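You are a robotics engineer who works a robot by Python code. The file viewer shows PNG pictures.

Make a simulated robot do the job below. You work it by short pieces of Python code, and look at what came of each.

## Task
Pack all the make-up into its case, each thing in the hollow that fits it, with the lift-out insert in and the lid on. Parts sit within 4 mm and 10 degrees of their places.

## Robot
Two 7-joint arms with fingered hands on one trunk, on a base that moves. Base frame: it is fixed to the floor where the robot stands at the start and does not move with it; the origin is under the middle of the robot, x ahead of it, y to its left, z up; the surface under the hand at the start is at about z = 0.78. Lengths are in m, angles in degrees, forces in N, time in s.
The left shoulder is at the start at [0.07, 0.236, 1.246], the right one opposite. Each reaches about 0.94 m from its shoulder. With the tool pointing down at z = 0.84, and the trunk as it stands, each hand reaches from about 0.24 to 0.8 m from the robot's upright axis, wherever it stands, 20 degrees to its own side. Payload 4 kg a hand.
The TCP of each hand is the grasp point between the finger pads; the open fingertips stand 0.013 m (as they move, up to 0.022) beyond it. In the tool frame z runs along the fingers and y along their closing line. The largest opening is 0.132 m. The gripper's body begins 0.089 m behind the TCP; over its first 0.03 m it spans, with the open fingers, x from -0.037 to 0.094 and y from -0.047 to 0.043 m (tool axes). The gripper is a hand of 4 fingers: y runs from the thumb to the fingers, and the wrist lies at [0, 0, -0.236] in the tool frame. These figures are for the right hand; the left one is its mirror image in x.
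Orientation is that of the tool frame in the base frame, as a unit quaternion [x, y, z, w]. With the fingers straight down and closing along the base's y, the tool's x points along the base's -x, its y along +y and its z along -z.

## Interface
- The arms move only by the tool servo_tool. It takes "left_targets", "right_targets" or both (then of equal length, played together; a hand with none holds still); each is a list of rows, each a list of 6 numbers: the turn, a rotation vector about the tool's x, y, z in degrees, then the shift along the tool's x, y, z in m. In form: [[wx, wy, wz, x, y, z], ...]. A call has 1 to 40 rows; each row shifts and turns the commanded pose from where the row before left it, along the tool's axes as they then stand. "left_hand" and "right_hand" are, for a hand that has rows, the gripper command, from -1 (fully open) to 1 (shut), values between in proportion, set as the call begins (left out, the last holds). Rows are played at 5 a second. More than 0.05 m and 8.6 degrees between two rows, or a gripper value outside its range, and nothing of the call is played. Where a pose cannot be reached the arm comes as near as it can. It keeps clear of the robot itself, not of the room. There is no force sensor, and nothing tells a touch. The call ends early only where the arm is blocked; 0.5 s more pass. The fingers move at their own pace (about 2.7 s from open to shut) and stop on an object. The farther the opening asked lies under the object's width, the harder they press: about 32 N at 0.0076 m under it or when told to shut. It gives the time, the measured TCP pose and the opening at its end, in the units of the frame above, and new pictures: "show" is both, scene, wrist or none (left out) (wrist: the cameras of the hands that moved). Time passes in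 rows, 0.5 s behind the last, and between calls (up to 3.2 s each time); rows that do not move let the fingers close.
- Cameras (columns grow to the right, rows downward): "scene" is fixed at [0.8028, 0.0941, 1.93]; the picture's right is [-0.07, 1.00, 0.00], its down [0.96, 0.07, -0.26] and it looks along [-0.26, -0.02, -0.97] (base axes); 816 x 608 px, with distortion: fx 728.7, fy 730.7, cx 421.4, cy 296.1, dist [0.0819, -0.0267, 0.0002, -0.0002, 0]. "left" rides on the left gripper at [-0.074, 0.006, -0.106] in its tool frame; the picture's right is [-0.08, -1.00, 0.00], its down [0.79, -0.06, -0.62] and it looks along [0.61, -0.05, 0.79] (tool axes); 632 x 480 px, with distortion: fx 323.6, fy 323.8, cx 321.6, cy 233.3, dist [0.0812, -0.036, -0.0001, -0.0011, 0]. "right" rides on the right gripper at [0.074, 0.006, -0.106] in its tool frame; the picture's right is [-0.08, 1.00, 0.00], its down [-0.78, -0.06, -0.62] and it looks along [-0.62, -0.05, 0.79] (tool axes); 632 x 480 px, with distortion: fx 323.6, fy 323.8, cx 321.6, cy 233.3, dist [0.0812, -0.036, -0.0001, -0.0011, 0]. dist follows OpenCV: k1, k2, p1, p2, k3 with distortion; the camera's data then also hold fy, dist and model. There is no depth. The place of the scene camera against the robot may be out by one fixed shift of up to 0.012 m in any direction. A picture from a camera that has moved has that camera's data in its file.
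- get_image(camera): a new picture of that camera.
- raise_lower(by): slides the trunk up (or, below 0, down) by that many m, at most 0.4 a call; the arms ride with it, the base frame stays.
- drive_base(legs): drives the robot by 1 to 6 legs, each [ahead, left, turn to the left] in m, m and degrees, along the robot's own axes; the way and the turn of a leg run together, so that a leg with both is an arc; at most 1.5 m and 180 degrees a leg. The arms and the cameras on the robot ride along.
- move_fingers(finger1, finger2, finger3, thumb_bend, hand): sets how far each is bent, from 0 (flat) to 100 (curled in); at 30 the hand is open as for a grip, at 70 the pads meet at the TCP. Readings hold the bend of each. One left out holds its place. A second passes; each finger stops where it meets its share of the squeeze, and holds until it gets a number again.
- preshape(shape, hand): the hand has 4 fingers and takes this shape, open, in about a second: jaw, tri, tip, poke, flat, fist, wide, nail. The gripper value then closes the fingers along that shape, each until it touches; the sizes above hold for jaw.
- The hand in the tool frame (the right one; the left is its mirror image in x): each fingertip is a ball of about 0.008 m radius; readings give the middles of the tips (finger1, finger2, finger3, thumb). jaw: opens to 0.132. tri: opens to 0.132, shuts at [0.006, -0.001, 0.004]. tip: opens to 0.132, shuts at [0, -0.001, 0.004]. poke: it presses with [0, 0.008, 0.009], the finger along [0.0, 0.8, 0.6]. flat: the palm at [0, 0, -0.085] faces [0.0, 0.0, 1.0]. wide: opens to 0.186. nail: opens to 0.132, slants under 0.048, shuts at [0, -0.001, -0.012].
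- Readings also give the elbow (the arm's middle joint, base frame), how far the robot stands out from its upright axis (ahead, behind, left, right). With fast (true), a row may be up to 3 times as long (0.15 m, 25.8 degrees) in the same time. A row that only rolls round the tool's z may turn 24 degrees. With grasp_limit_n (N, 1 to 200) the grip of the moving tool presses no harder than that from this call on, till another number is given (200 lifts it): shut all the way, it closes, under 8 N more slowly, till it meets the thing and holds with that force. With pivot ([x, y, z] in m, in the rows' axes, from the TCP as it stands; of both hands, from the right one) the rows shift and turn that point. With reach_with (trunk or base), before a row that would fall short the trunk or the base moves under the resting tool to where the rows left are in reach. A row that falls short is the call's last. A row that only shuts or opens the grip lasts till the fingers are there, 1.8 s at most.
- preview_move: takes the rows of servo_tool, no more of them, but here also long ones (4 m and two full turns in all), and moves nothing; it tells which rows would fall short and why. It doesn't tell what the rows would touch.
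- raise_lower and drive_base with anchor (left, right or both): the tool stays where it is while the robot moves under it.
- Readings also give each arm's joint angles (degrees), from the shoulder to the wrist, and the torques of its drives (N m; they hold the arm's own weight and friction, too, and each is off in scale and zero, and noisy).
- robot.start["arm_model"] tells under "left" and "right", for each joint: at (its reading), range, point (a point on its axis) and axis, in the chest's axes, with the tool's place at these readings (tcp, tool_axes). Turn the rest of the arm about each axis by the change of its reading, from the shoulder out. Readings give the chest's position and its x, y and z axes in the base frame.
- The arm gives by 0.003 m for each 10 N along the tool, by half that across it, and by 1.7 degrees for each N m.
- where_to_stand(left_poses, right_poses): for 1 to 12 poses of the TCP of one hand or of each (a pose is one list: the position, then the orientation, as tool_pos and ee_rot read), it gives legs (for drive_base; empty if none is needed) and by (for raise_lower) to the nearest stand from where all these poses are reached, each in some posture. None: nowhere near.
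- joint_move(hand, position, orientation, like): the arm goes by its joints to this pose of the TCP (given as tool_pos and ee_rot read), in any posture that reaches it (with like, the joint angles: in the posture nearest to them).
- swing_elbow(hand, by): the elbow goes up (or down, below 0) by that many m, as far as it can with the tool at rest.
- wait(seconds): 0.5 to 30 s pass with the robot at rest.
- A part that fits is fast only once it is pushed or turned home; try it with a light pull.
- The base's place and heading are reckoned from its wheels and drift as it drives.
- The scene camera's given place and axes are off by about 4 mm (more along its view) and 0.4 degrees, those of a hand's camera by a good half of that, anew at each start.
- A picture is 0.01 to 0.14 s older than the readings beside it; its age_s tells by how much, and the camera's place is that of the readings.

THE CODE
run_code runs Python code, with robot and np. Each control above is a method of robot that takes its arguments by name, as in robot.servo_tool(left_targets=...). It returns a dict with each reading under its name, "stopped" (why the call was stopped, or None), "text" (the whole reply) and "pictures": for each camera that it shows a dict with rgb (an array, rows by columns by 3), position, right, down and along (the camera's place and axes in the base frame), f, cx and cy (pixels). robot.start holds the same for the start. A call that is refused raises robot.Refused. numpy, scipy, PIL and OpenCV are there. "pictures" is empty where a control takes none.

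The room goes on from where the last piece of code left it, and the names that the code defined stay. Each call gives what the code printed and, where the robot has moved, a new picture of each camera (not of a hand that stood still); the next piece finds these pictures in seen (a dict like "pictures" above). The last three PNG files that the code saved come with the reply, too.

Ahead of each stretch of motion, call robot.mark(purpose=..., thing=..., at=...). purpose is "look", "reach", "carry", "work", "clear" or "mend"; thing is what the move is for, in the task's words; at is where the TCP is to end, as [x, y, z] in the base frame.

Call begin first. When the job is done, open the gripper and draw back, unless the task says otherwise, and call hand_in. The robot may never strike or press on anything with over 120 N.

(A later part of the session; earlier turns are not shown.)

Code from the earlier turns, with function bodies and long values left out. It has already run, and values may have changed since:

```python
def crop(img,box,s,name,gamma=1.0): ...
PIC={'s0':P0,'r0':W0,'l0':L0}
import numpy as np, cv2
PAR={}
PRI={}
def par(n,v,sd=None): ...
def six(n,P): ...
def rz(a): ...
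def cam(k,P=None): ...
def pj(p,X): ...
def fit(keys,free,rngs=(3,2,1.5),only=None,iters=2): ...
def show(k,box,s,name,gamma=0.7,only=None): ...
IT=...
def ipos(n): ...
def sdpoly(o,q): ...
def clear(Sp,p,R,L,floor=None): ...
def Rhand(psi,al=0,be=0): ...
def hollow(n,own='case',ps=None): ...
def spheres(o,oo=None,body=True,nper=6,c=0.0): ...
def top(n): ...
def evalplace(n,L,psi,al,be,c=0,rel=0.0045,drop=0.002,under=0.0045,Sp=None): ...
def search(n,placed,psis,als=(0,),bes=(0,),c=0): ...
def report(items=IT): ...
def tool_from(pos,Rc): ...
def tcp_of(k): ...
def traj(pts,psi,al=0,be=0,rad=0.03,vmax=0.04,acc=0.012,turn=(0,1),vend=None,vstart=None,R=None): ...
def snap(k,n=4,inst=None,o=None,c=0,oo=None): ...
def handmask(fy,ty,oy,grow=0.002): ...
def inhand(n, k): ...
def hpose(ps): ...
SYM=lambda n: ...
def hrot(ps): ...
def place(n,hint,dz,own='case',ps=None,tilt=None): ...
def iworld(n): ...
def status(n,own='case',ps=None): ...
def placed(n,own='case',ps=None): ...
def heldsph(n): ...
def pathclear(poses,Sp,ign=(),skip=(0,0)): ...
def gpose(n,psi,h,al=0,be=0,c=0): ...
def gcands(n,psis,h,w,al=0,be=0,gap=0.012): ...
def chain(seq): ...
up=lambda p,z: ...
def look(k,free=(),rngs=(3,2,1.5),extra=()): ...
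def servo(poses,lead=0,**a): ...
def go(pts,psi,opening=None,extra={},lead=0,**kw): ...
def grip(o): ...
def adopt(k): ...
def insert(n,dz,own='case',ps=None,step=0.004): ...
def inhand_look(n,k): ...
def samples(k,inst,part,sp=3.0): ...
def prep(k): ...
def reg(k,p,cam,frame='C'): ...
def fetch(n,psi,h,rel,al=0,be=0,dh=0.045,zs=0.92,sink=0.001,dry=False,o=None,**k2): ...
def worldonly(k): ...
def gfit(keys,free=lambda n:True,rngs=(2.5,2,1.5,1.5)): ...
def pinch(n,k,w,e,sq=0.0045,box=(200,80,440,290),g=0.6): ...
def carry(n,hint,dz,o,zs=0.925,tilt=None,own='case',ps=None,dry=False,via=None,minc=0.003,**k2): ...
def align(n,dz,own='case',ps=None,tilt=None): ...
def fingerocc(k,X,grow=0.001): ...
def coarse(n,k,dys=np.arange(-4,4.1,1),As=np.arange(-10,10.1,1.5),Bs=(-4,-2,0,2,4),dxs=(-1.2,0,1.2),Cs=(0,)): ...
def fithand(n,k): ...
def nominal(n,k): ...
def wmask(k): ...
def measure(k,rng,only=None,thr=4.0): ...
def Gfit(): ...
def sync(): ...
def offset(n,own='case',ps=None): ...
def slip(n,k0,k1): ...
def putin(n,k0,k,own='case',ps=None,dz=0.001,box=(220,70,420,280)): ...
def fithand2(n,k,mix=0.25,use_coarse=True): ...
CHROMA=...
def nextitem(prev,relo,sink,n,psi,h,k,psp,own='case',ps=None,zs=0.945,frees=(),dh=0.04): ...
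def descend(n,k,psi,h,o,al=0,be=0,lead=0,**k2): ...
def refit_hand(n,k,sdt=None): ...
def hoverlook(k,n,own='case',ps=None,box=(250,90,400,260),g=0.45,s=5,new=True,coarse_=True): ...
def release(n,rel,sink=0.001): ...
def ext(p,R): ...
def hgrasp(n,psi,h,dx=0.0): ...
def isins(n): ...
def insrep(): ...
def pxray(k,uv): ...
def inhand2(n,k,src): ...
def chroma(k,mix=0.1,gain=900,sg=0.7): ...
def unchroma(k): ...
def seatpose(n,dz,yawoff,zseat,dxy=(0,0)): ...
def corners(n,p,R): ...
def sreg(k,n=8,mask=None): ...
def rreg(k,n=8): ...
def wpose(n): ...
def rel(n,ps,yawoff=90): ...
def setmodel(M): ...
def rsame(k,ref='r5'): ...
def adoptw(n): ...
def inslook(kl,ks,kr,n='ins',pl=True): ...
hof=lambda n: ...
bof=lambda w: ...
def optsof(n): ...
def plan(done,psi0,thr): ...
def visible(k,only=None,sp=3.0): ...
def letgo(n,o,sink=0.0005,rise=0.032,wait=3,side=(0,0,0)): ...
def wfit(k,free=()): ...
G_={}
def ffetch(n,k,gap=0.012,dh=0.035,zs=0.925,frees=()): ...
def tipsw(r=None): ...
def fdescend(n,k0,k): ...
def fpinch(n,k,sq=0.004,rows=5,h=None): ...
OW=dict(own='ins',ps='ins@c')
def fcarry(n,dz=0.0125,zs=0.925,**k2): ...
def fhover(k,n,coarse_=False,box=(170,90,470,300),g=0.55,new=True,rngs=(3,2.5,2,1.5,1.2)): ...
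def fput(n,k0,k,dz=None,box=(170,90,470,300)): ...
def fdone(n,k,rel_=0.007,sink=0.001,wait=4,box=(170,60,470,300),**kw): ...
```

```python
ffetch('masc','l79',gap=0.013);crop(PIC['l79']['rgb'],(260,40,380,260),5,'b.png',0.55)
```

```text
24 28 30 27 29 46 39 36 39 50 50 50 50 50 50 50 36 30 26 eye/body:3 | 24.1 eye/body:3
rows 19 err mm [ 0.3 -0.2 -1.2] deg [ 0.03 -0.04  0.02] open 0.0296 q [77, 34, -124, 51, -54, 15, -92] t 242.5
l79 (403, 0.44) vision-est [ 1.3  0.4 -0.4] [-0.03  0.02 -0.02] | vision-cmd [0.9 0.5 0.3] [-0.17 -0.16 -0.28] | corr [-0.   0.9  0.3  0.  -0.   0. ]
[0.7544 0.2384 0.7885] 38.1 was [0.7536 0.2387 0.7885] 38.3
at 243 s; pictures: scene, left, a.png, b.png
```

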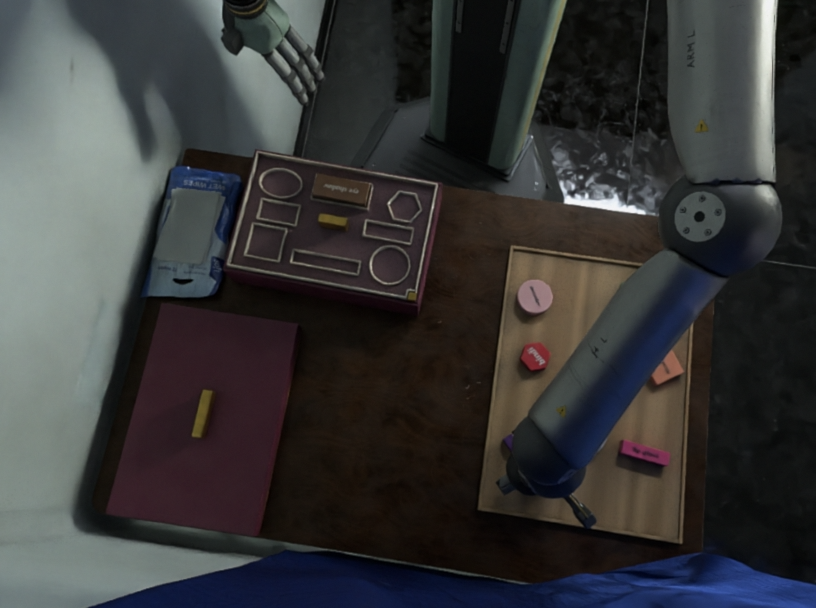

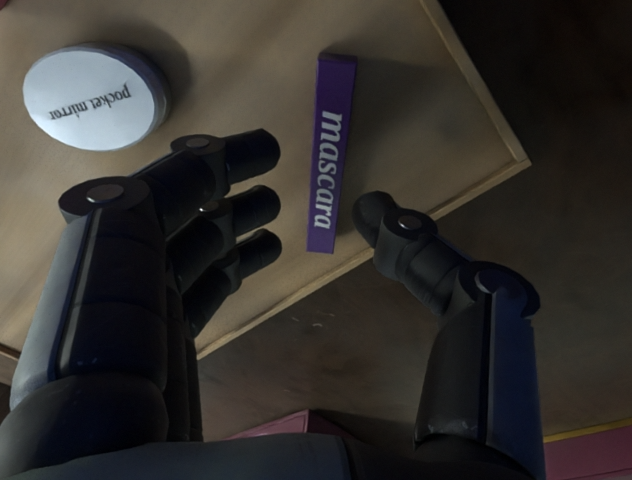

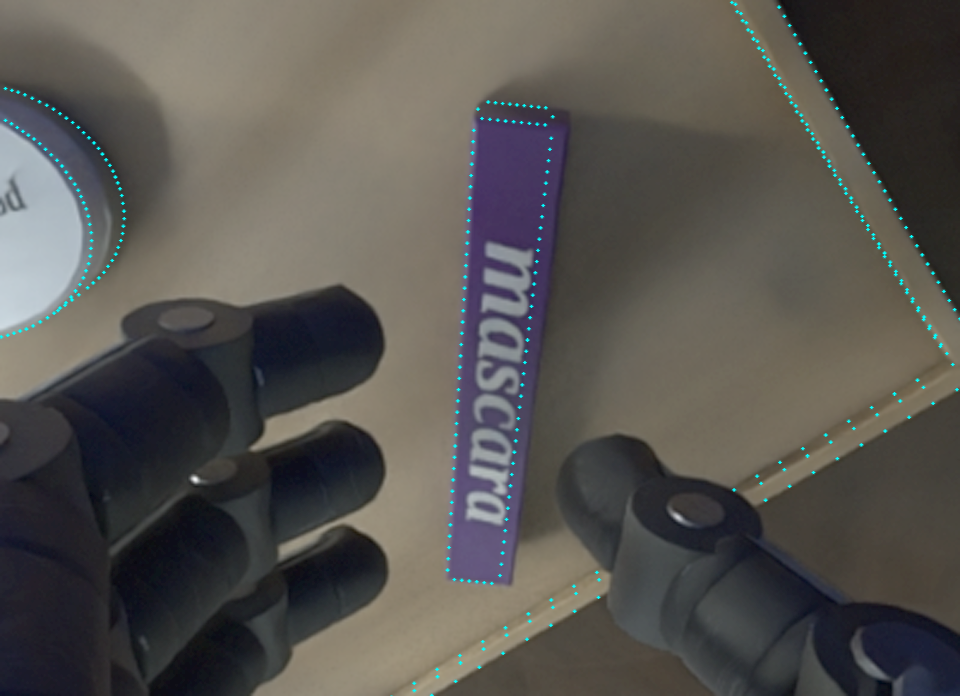

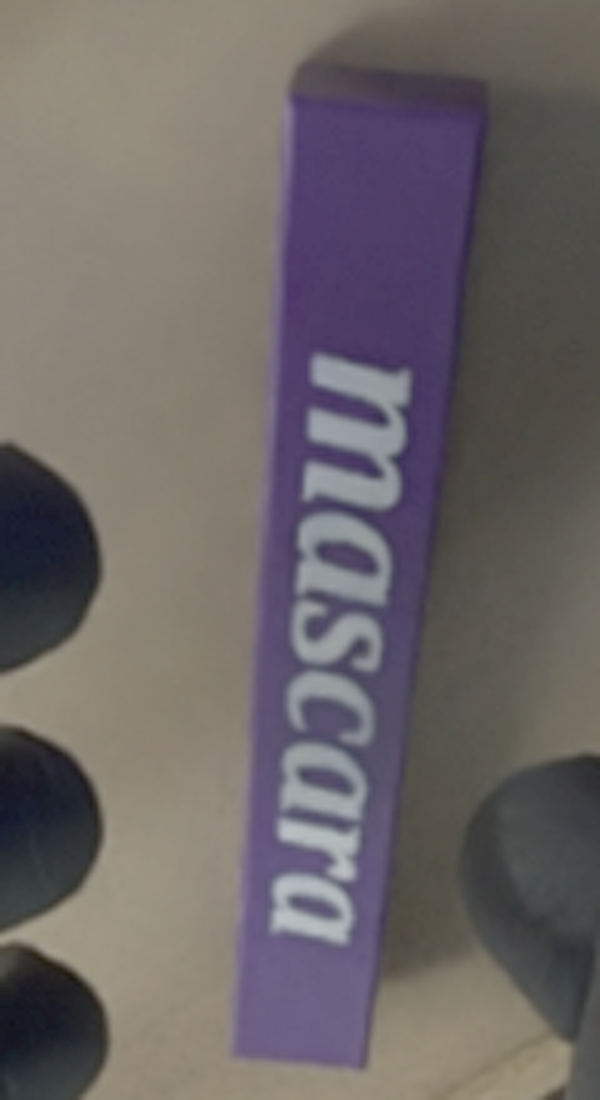

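```python
PAR['masc:b1']=0.008;d=rz(38.1)@[0,-0.0015,0];PAR['masc@t.x']+=d[0];PAR['masc@t.y']+=d[1]
for m in('masc:b1','masc:hb','masc:a1'):print(m,PRI.get(m));PRI[m]=(PAR[m],0.002)
PAR['masc:hb']=0.0158
print(fit(['l79','l59','l53','l48'],lambda m:m.startswith('masc:') or m.startswith('masc@t.'),rngs=(1.5,1.5,1.2),only=['masc@t'])[1:],[round(PAR['masc:'+m]*1e3,2) for m in('a1','b1','hb')],ipos('masc'),PAR['masc@t.c'])
show('l59',(260,215,370,330),6,'b.png',0.5)
G_['masc']['w']=2*PAR['masc:b1'];G_['masc']['psi']=PAR['masc@t.c'];G_['masc']['h']=min(hof('masc'),0.011)
fdescend('masc','l79','l80')
```

```text
masc:b1 None
masc:hb None
masc:a1 None
(337, 0.57) [np.float64(49.56), np.float64(7.86), np.float64(15.24)] [0.75542235 0.23725863 0.78846527] 38.27807668946147
rows 6 err mm [-0.9 -0.3 -0.3] deg [ 0.03 -0.04  0.04] open 0.0296 q [73, 30, -125, 43, -51, 18, -93] t 244.0
l80 (364, 0.55) vision-est [-1.3 -0.3  1.6] [-0.03 -0.09  0.01] | vision-cmd [-0.3  0.1  2. ] [-0.2  -0.25 -0.27] | corr [ 0.8  0.1 -0.2  0.  -0.   0. ]
{'masc:a1': (np.float64(49.6), np.float64(50.0)), 'masc:hb': (np.float64(15.2), np.float64(14.9)), 'masc:b1': (np.float64(7.9), np.float64(7.7))}
tips rel. item (hand x,y) / height [[21.4, 23.3, 13.9], [-1.1, 23.7, 15.0], [-24.7, 22.3, 14.3], [-1.3, -22.6, 13.5]]
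at 244 s; pictures: scene, left, b.png, a.png
```

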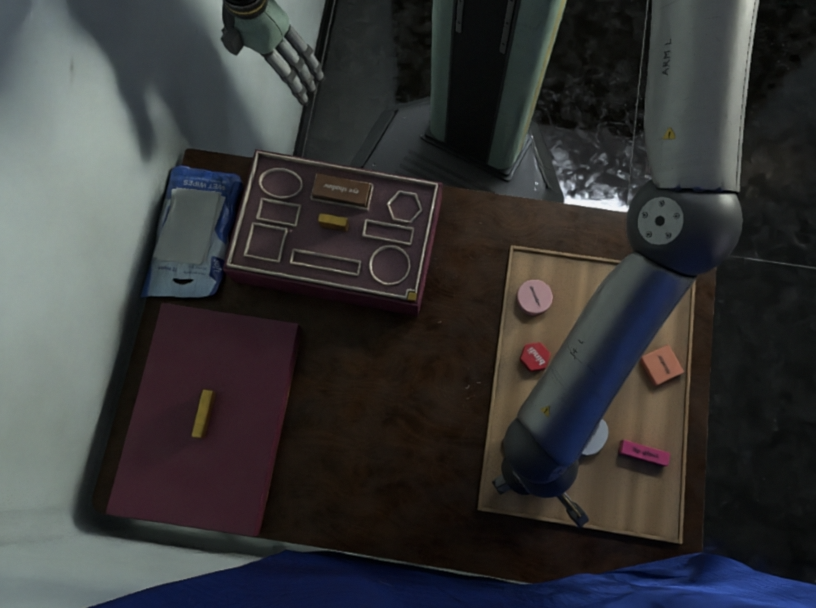

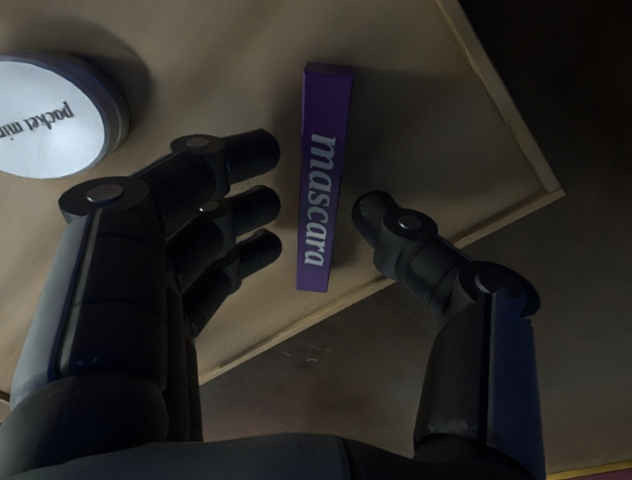

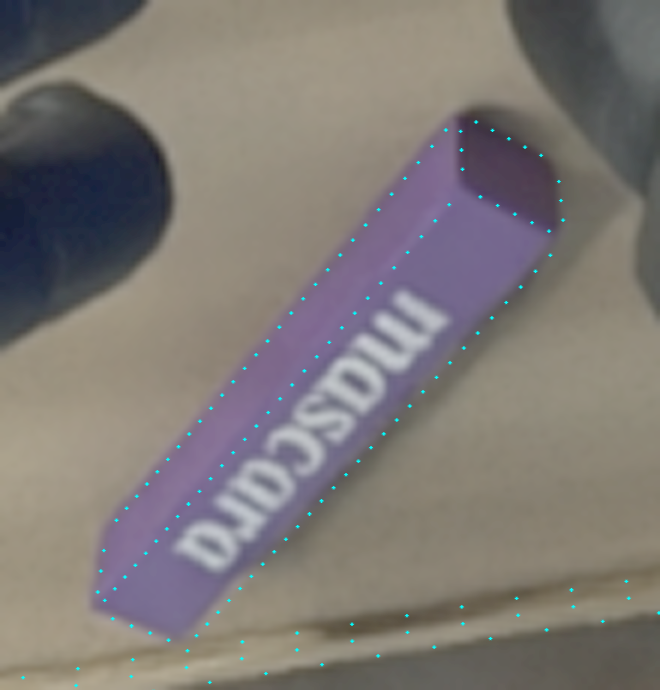

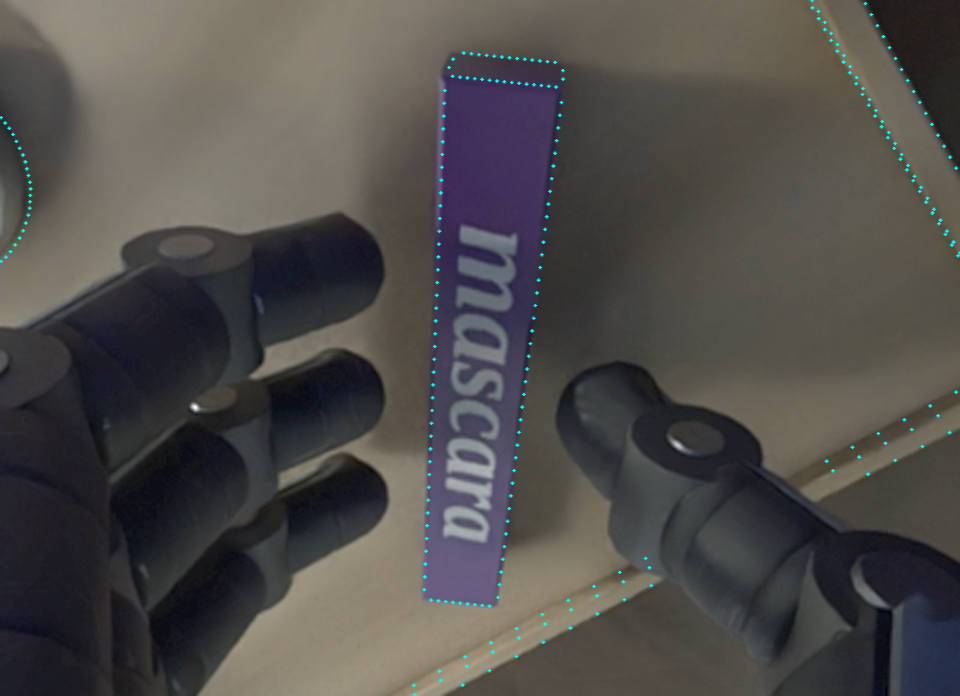

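```python
PAR['masc:b1']=0.0079;G_['masc']['w']=0.0158;PAR['masc:hb']=0.0152
fpinch('masc','l81',h=0.011)
```

```text
shift [ 0.7  0.4 -2.9]
rows 5 err mm [-1.   0.6 -2.6] deg [0.06 0.06 0.03] open 0.0151 q [72, 29, -125, 42, -51, 18, -93] t 245.5
[0.0153, 0.0149, 0.015, -0.0145]
l81 (264, 0.49) vision-est [-0.5 -0.6 -1.2] [0.04 0.05 0.08] | vision-cmd [-0.8 -0.6  0.8] [-0.16 -0.2  -0.18] | corr [ 0.5  0.1 -0.6 -0.  -0.   0. ]
(123, 0.27) [  1.1   -0.94 -14.01  -3.61   0.04  -0.3 ] -> [  0.35   0.24 -13.99  -4.63  -0.98   1.14]
tip heights [ 9.8 11.3 10.5  9.7]
at 245 s; pictures: scene, left, a.png
```

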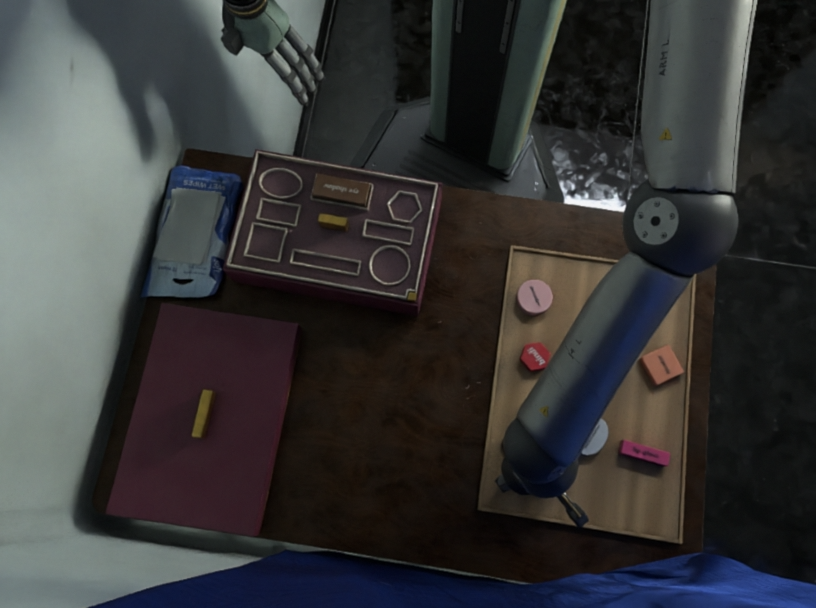

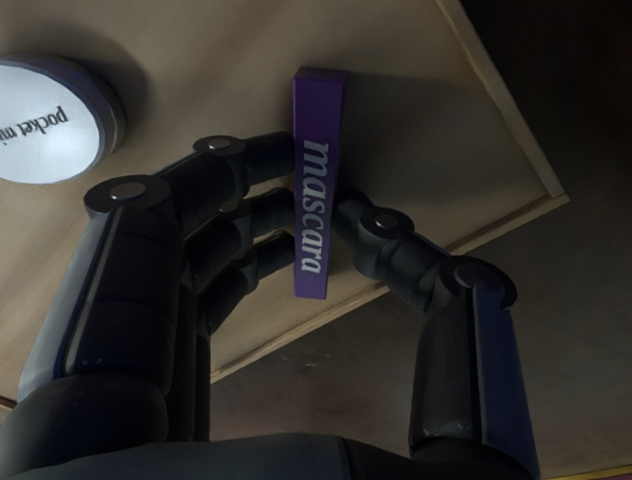

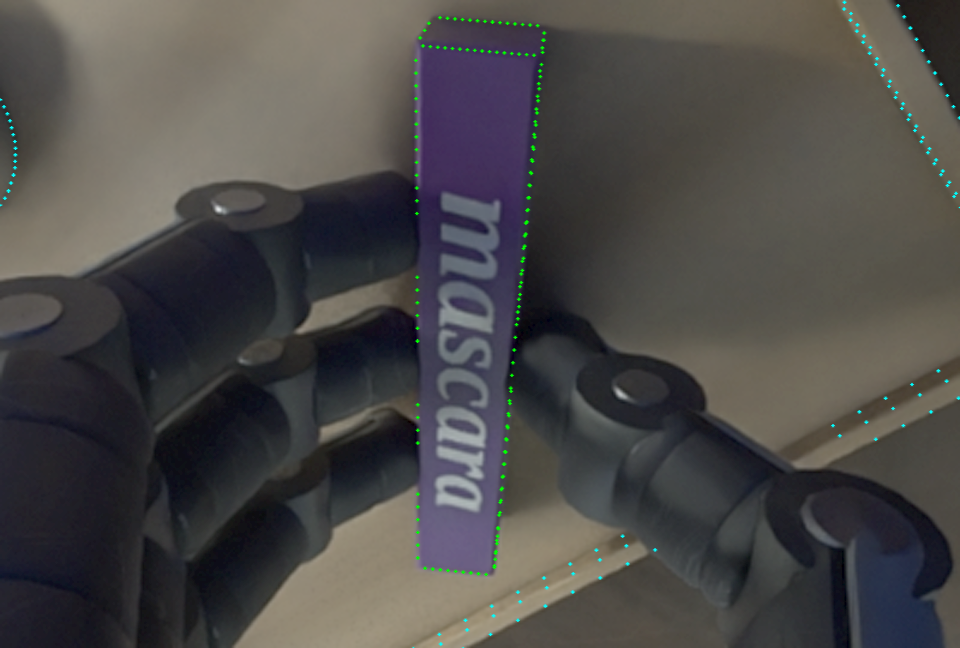

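```python
PRI['masc@h.b']=(0,0.7);PRI['masc@h.a']=(-3.8,2.5);fithand2('masc','l81',0.25,False)
fcarry('masc');fhover('l82','masc',box=(220,40,420,320))
```

```text
(122, 0.31) [  0.27   0.23 -14.16  -4.66  -0.69   1.14]
psi 81.7 hand 35 40 50 50 50 50 50 50 50 50 50 50 50 50 45 31 17 11 8 ins/Hmasc:3 | item 20 22 33 50 50 50 50 50 50 50 50 50 48 48 46 31 16 10 6 ins/Hmasc:9
rows 19 err mm [-0.1 -0.7 -2.4] deg [ 0.03  0.17 -0.11] open 0.0125 q [74, 9, -105, 79, -69, -8, -3] t 250.5
l82 (624, 0.49) vision-est [-0.3  0.5 -1.3] [ 0.    0.15 -0.06] | vision-cmd [-2.2  1.9 -0.6] [-0.11 -0.01 -0.32] | corr [-0.5 -1.3  0.3 -0.   0.   0. ]
(111, 0.25) [  0.69  -0.94 -14.15  -4.53  -0.33   1.36]
(86, 0.39) [  0.57  -0.74 -14.13  -2.85  -0.11   1.55]
masc bottom - hollow mm [ 0.62  0.65 11.17] yaw err 0.38 tilt [2.  0.3]
at 251 s; pictures: scene, left, a.png
```

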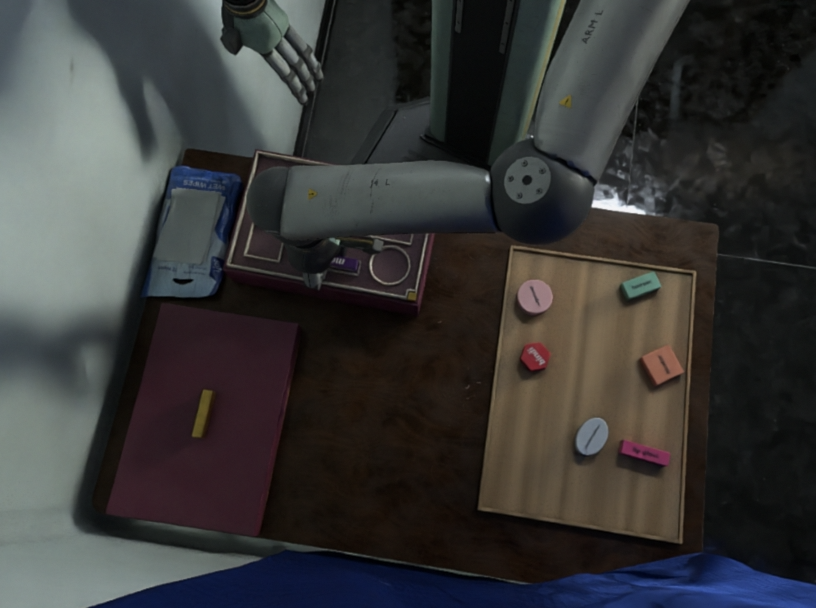

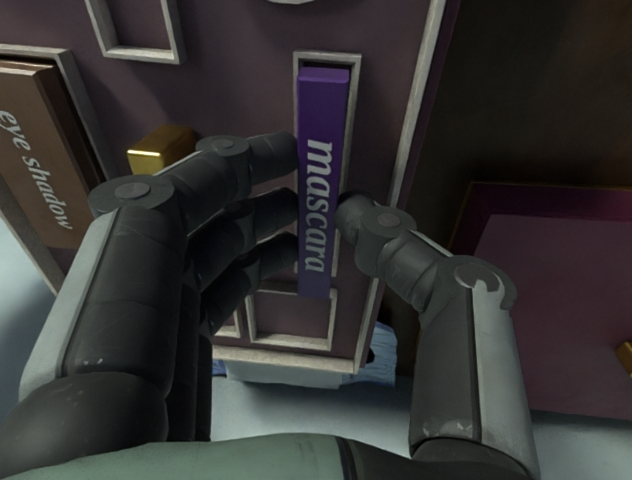

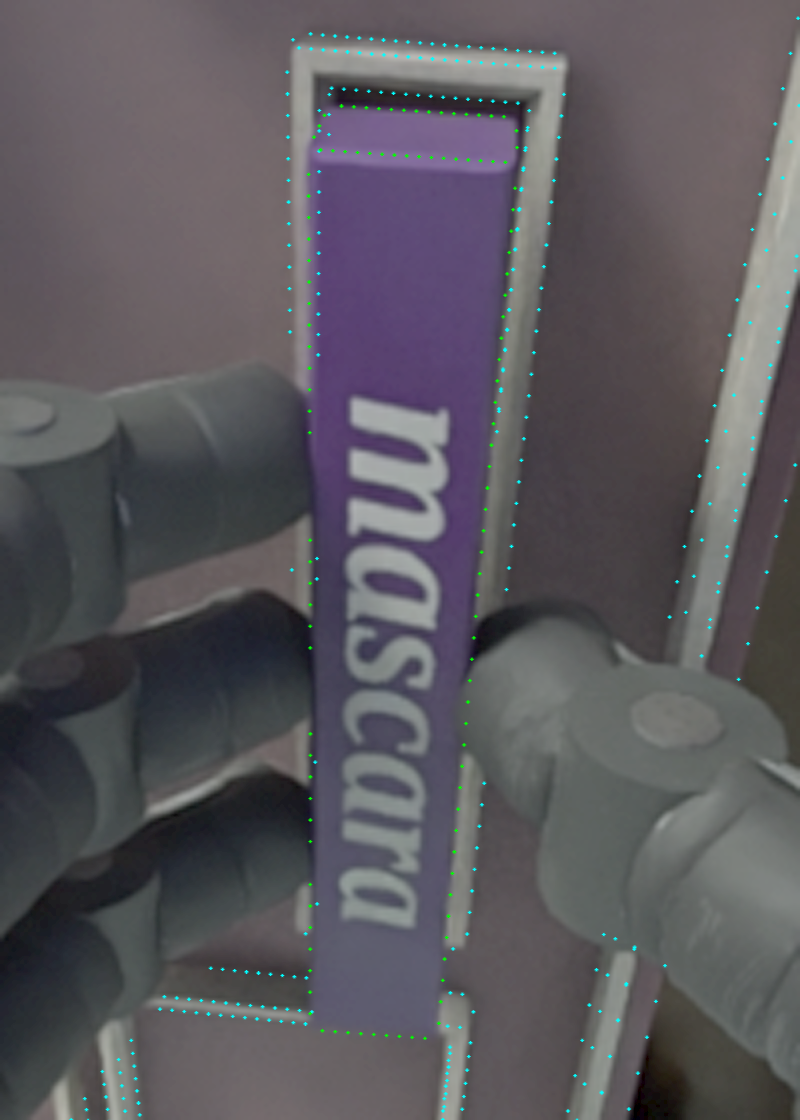

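```python
fput('masc','l82','l83',dz=0.0035,box=(220,40,420,320))
```

```text
tips above bottom [10.  10.7 10.8  9.1] dz 3.5
rows 5 err mm [ 0.2 -0.1 -1. ] deg [0.03 0.01 0.32] open 0.0134 q [73, 8, -105, 78, -69, -8, -4] t 251.9
l83 (586, 0.45) vision-est [0.2 0.4 0.6] [-0.06 -0.1   0.4 ] | vision-cmd [-2.   2.3  0. ] [-0.17 -0.1   0.08] | corr [-0.9 -0.2 -1.  -0.   0.   0. ]
masc bottom - hollow mm [0.24 0.41 4.15] yaw err 0.4 tilt [1.9 0.4]
slip px [-0.3  0.3] ncc 0.53
at 252 s; pictures: scene, left, b.png
```

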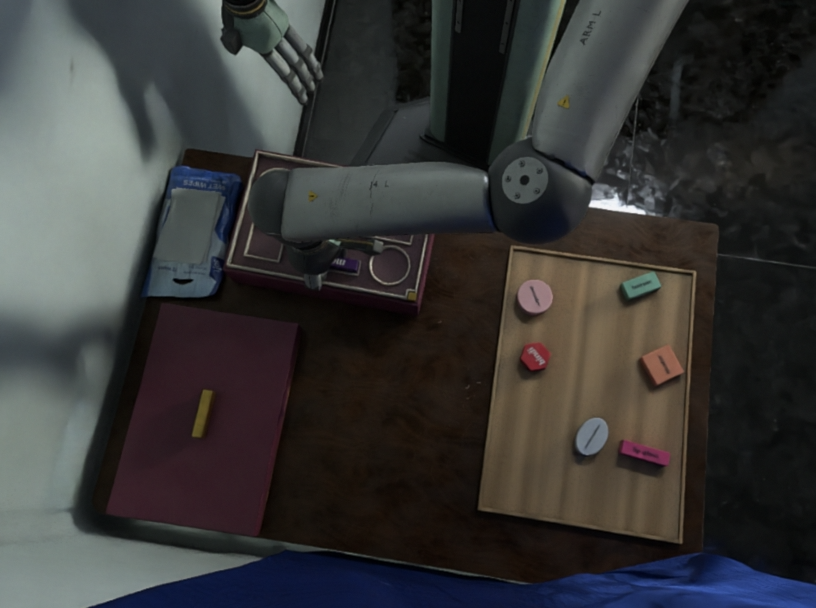

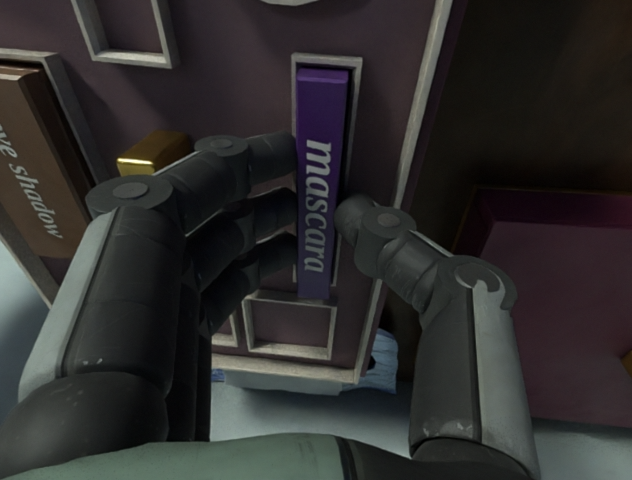

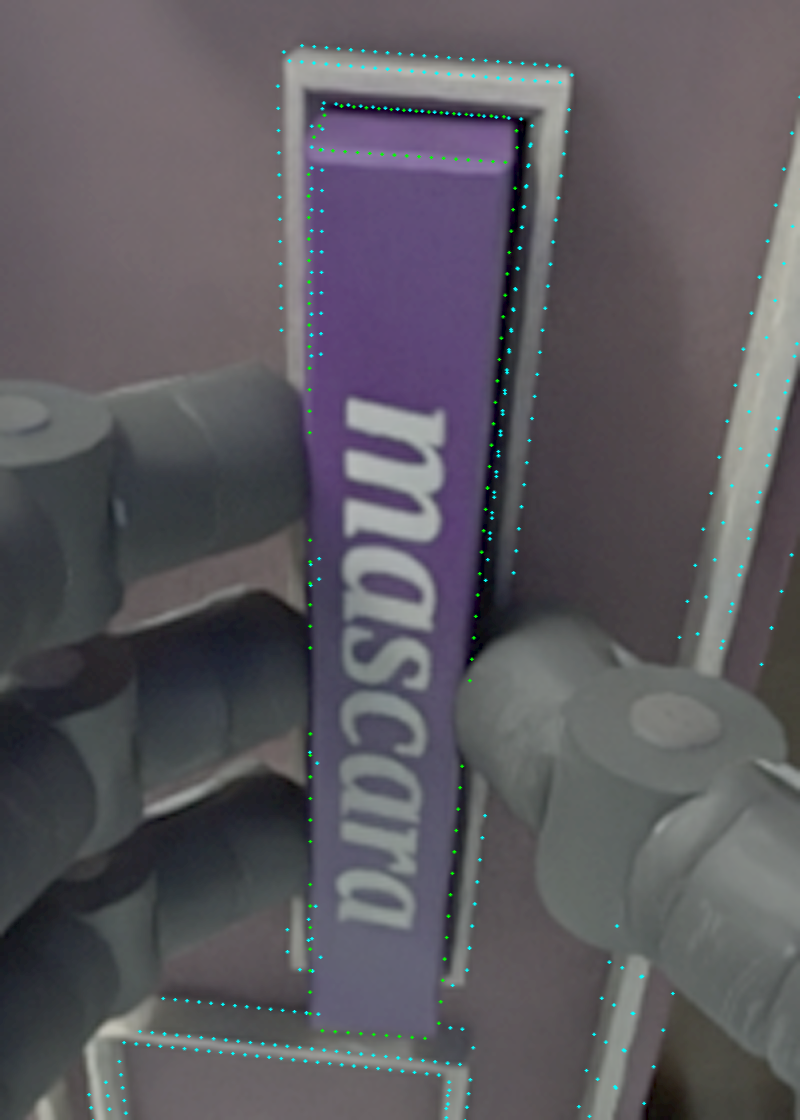

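```python
fdone('masc','l84',box=(220,20,420,300))
def seated(n):
    s_=six(n+'@c',PAR);hp,hy=hollow(n,**OW);return abs(s_[2]-hp[2])<0.0016 and np.abs(s_[3:5]).max()<2.5 and np.hypot(*(s_[:2]-hp[:2]))<0.002
if seated('masc'):ffetch('gloss','l85')
```

```text
rows 8 err mm [ 1.3 -1.9  1.3] deg [0.01 0.03 0.01] open 0.0223 q [76, 9, -103, 82, -72, -7, -1] t 254.7
[0.0185, 0.0193, 0.0186, -0.0209]
l84 (735, 0.56) vision-est [ 0.2 -0.7  0.7] [ 0.1  -0.04  0.04] | vision-cmd [-1.9  1.8  0.7] [-0.08 -0.14  0.13] | corr [-0.5 -2.4 -0.3 -0.1  0.   0. ]
masc (156, 0.2) rel. hollow mm [0.  1.8 3.6] tilt [ 2.3 -0.2] yaw 0.4
at 255 s; pictures: scene, left, b.png
```

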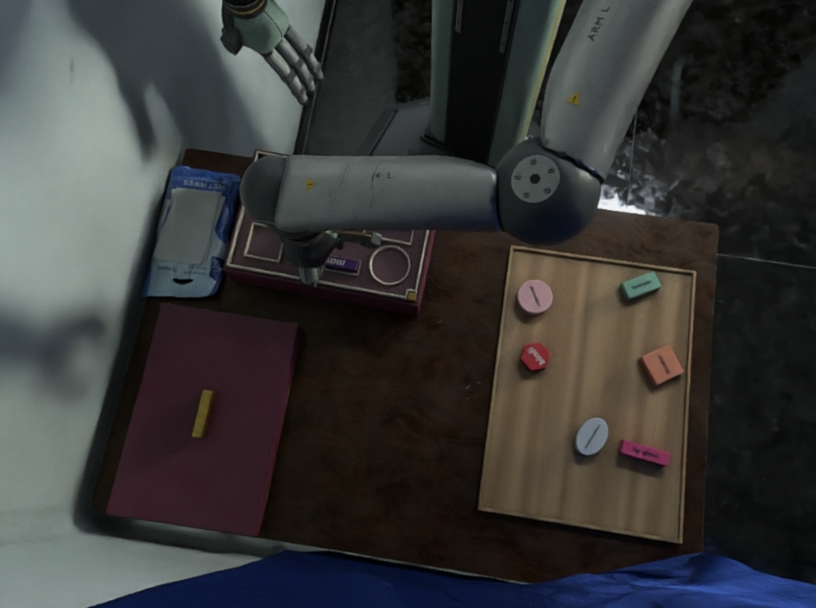

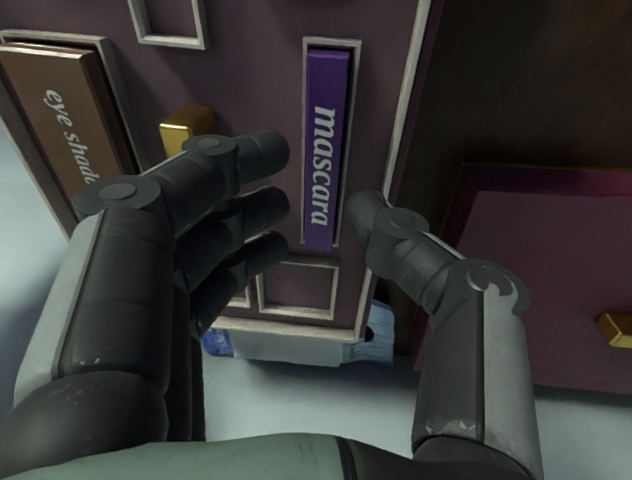

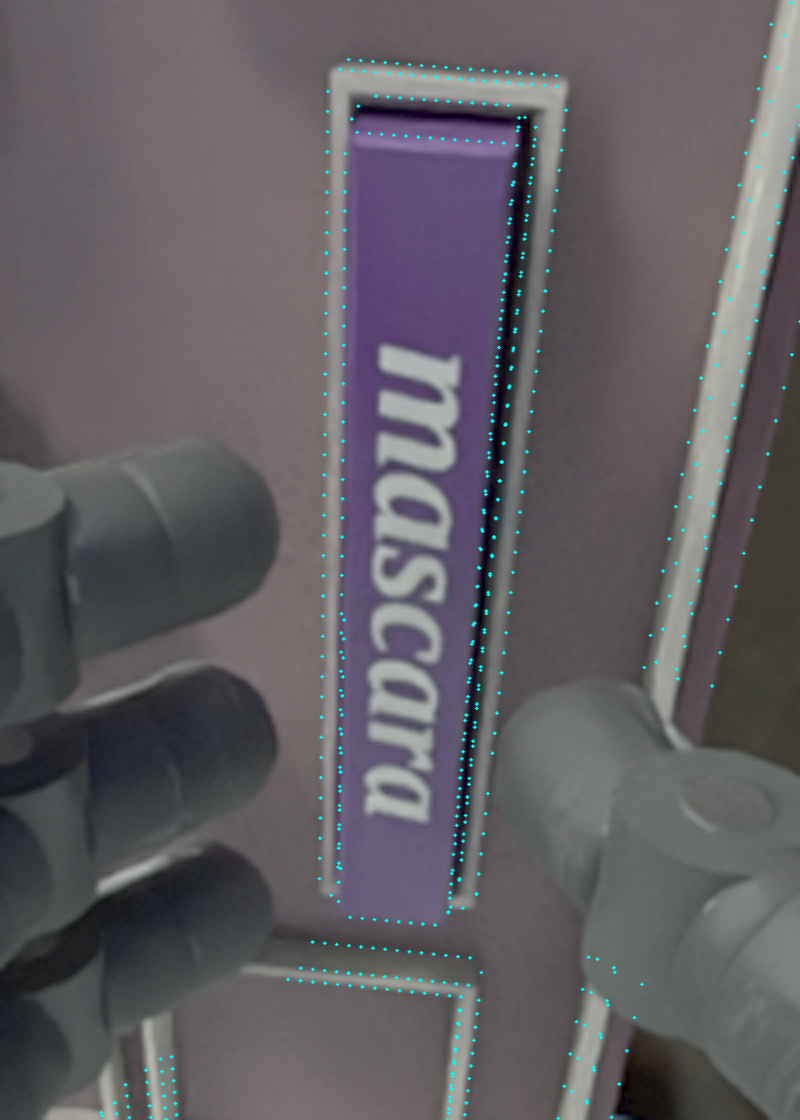

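```python
hp,hy=hollow('masc',**OW);c=cam('l84',PAR);Rm=rz(hy)
def endpx(u,z):return (pj(c,np.array([hp+Rm@[u,0,z]]))[0]-[220,20])*4+1.5
for z in(0.0152,0.016,0.018,0.0205):
    print(z,[ (endpx(0.050+d,z)[1].round(0),endpx(-0.050+d,z)[1].round(0)) for d in(-0.001,0,0.001)])
for z in(0.0152,0.018,0.0205):
    print('width px at near end/ far end',[((pj(c,np.array([hp+Rm@[u,-0.0079,z]]))[0]-pj(c,np.array([hp+Rm@[u,0.0079,z]]))[0])[0]*4).round(1) for u in(0.045,-0.045)])
for s_,v in zip('xyzabc',[*hp,0,0,hy+0.3]):PAR['masc@c.'+s_]=v
PRI['masc@c.z']=(hp[2],1e-5);PRI['masc@c.a']=(0,0.01);PRI['masc@c.b']=(0,0.01)
chroma('l84',0.2,400);print(fit(['l84'],lambda m:m.startswith('masc@c'),rngs=(2,1.5,1.2),only=['masc@c'])[1:],((six('masc@c',PAR)[:3]-hp)*1e3).round(1));unchroma('l84')
show('l84',(285,25,375,75),10,'a.png',0.55,only=['masc@c']);show('l84',(285,215,375,265),10,'b.png',0.55,only=['masc@c'])
rreg('r11');rsame('r11');show('r11',(400,330,500,440),7,'c.png',0.7)
```

```text
0.0152 [(np.float64(152.0), np.float64(925.0)), (np.float64(140.0), np.float64(920.0)), (np.float64(128.0), np.float64(915.0))]
0.016 [(np.float64(153.0), np.float64(929.0)), (np.float64(141.0), np.float64(924.0)), (np.float64(129.0), np.float64(919.0))]
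0.018 [(np.float64(158.0), np.float64(938.0)), (np.float64(146.0), np.float64(933.0)), (np.float64(133.0), np.float64(928.0))]
0.0205 [(np.float64(163.0), np.float64(950.0)), (np.float64(151.0), np.float64(945.0)), (np.float64(139.0), np.float64(939.0))]
width px at near end/ far end [np.float64(159.5), np.float64(109.4)]
width px at near end/ far end [np.float64(162.2), np.float64(110.7)]
width px at near end/ far end [np.float64(164.7), np.float64(111.9)]
(139, 0.43) [-0.5 -0.1  0. ]
at 255 s; pictures: a.png, b.png, c.png
```

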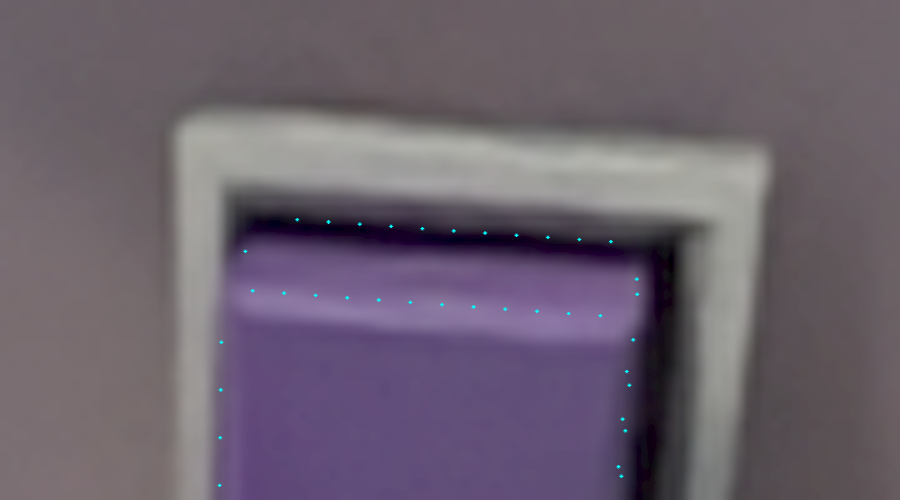

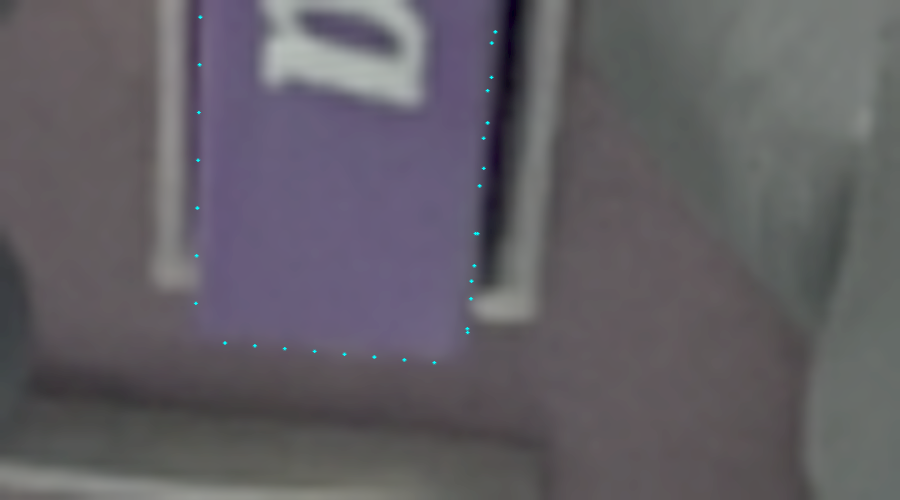

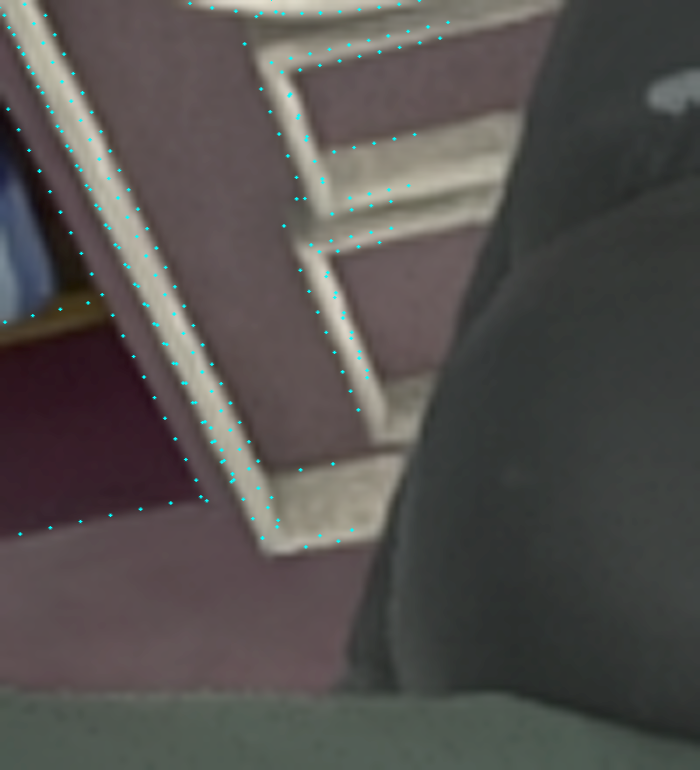

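```python
def fdone(n,k,rel_=0.007,sink=0.001,wait=4,box=(170,60,470,300),**kw):
    g=G_[n];placed(n,**OW);letgo(n,g['w']+rel_,sink,wait=wait,**kw);snap(k);wfit(k);fcheck(n,k,box)
def fcheck(n,k,box=(170,60,470,300)):
    ps=n+'@c';hp,hy=hollow(n,**OW);par(ps+'.a',0,0.01);par(ps+'.b',0,0.01);PRI[ps+'.z']=(hp[2],1e-5);PAR[ps+'.z']=hp[2]
    if not SYM(n):PRI[ps+'.c']=(PAR[ps+'.c'],0.01)
    chroma(k,max(CHROMA[n],0.2),400);sy=SYM(n) or 1e-9
    for free in(0,1):
        if free:PRI[ps+'.z']=(hp[2],0.002);PRI[ps+'.a']=(0,1);PRI[ps+'.b']=(0,1)
        q=fit([k],lambda m:m.startswith(ps),rngs=(3,2,1.5,1.2)[free*2:],only=[ps]);s_=six(ps,PAR)
        print(n,'free' if free else 'seated',q[1:],'rel. hollow mm',((s_[:3]-hp)*1e3).round(1),'tilt',s_[3:5].round(1),'yaw',round((s_[5]-hy+sy/2)%sy-sy/2,1))
        if not free:show(k,box,4,'b.png',0.55)
    unchroma(k)
ffetch('gloss','l85')
```

```text
28 35 40 43 43 42 40 45 50 50 50 50 50 50 50 50 50 35 28 24 gloss/body:3 | 22.0 gloss/body:3
rows 20 err mm [-2.1 -0.1  0.3] deg [0.01 0.17 0.17] open 0.0301 q [75, 57, -117, 60, -54, 12, -68] t 259.7
l85 (548, 0.32) vision-est [-0.9 -0.1 -0.1] [ 0.13 -0.05  0.3 ] | vision-cmd [-0.4  0.1  0.3] [ 0.03 -0.2   0.04] | corr [-0.  -0.5  0.4 -0.  -0.   0. ]
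[0.7251 0.4122 0.7885] 78.0 was [0.7249 0.412  0.7885] 78.3
at 260 s; pictures: scene, left, a.png
```

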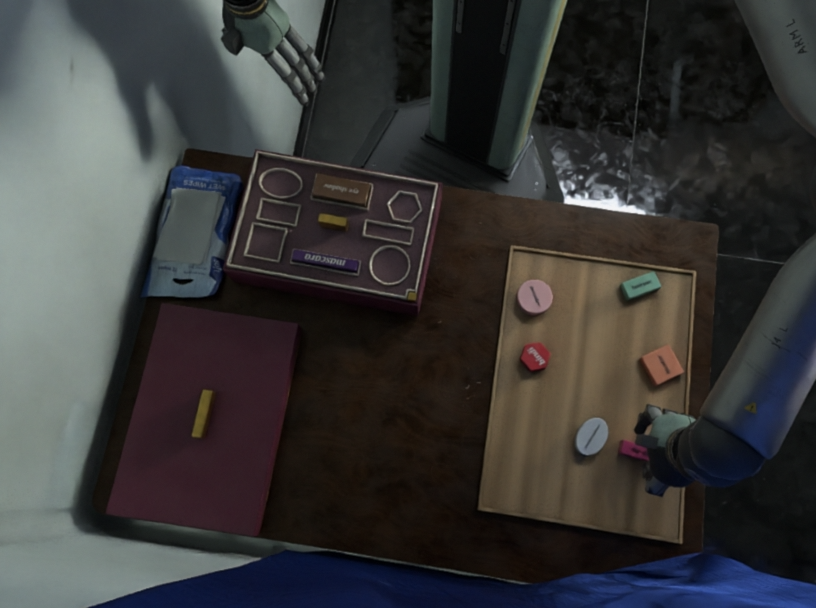

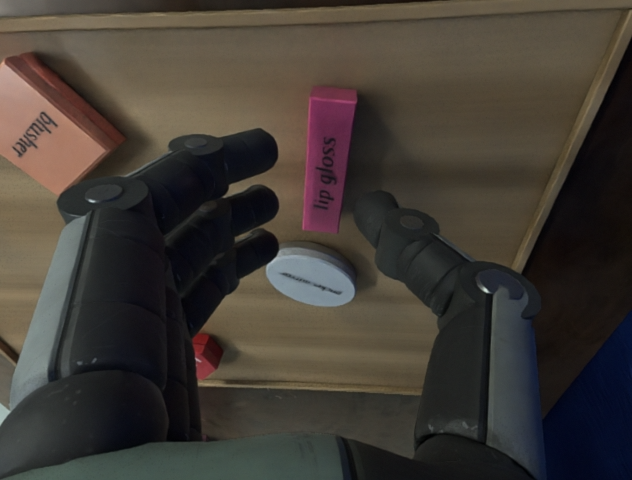

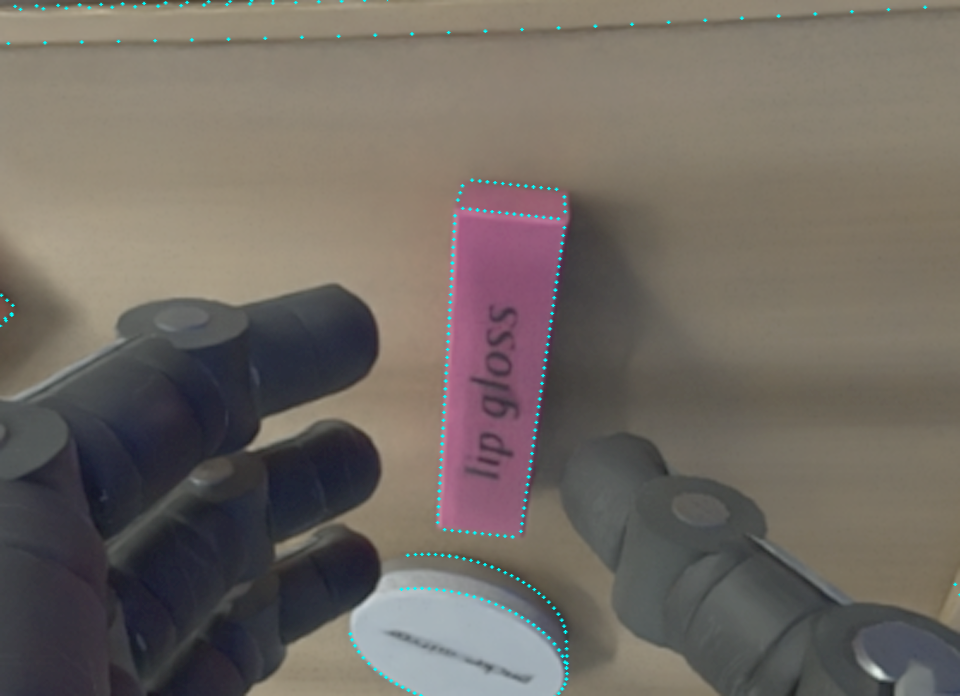

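```python
fdescend('gloss','l85','l86')
assert abs(PAR['gloss:b1']-0.0096)<0.0008 and abs(PAR['gloss:hb']-0.019)<0.0015
fpinch('gloss','l87',h=0.0135)
```

```text
rows 6 err mm [ 0.1 -0.6 -1.1] deg [ 0.09  0.24 -0.  ] open 0.0301 q [70, 52, -117, 52, -50, 15, -69] t 261.2
l86 (517, 0.34) vision-est [ 0.5 -0.1 -0.2] [0.06 0.19 0.12] | vision-cmd [0.2 0.1 0. ] [ 0.09 -0.02  0.16] | corr [-0.1 -0.7  0.1 -0.  -0.   0. ]
{'gloss:a1': (np.float64(35.0), np.float64(35.3)), 'gloss:hb': (np.float64(19.1), np.float64(17.6)), 'gloss:b1': (np.float64(9.6), np.float64(9.8))}
tips rel. item (hand x,y) / height [[24.3, 23.0, 15.5], [1.2, 22.9, 15.8], [-21.7, 23.4, 14.6], [1.0, -25.8, 13.6]]
shift [-0.3 -0.5 -1. ]
rows 5 err mm [ 0.4 -0.6 -1. ] deg [ 0.1  -0.04  0.04] open 0.0179 q [70, 52, -117, 52, -50, 15, -69] t 263.5
[0.0173, 0.0175, 0.0155, -0.0168]
l87 (357, 0.45) vision-est [-0.1  0.6  0.8] [ 0.05 -0.12 -0.07] | vision-cmd [0.1 0.7 0.8] [ 0.14 -0.14  0.09] | corr [-0.1 -0.1  0.2 -0.   0.   0. ]
(114, 0.31) [ -0.8   -1.45 -18.55  -3.34   0.1   -0.1 ] -> [ -0.55  -1.24 -18.43  -6.51   1.21  -0.33]
tip heights [15.6 14.4 14.  15.1]
at 264 s; pictures: scene, left, a.png
```

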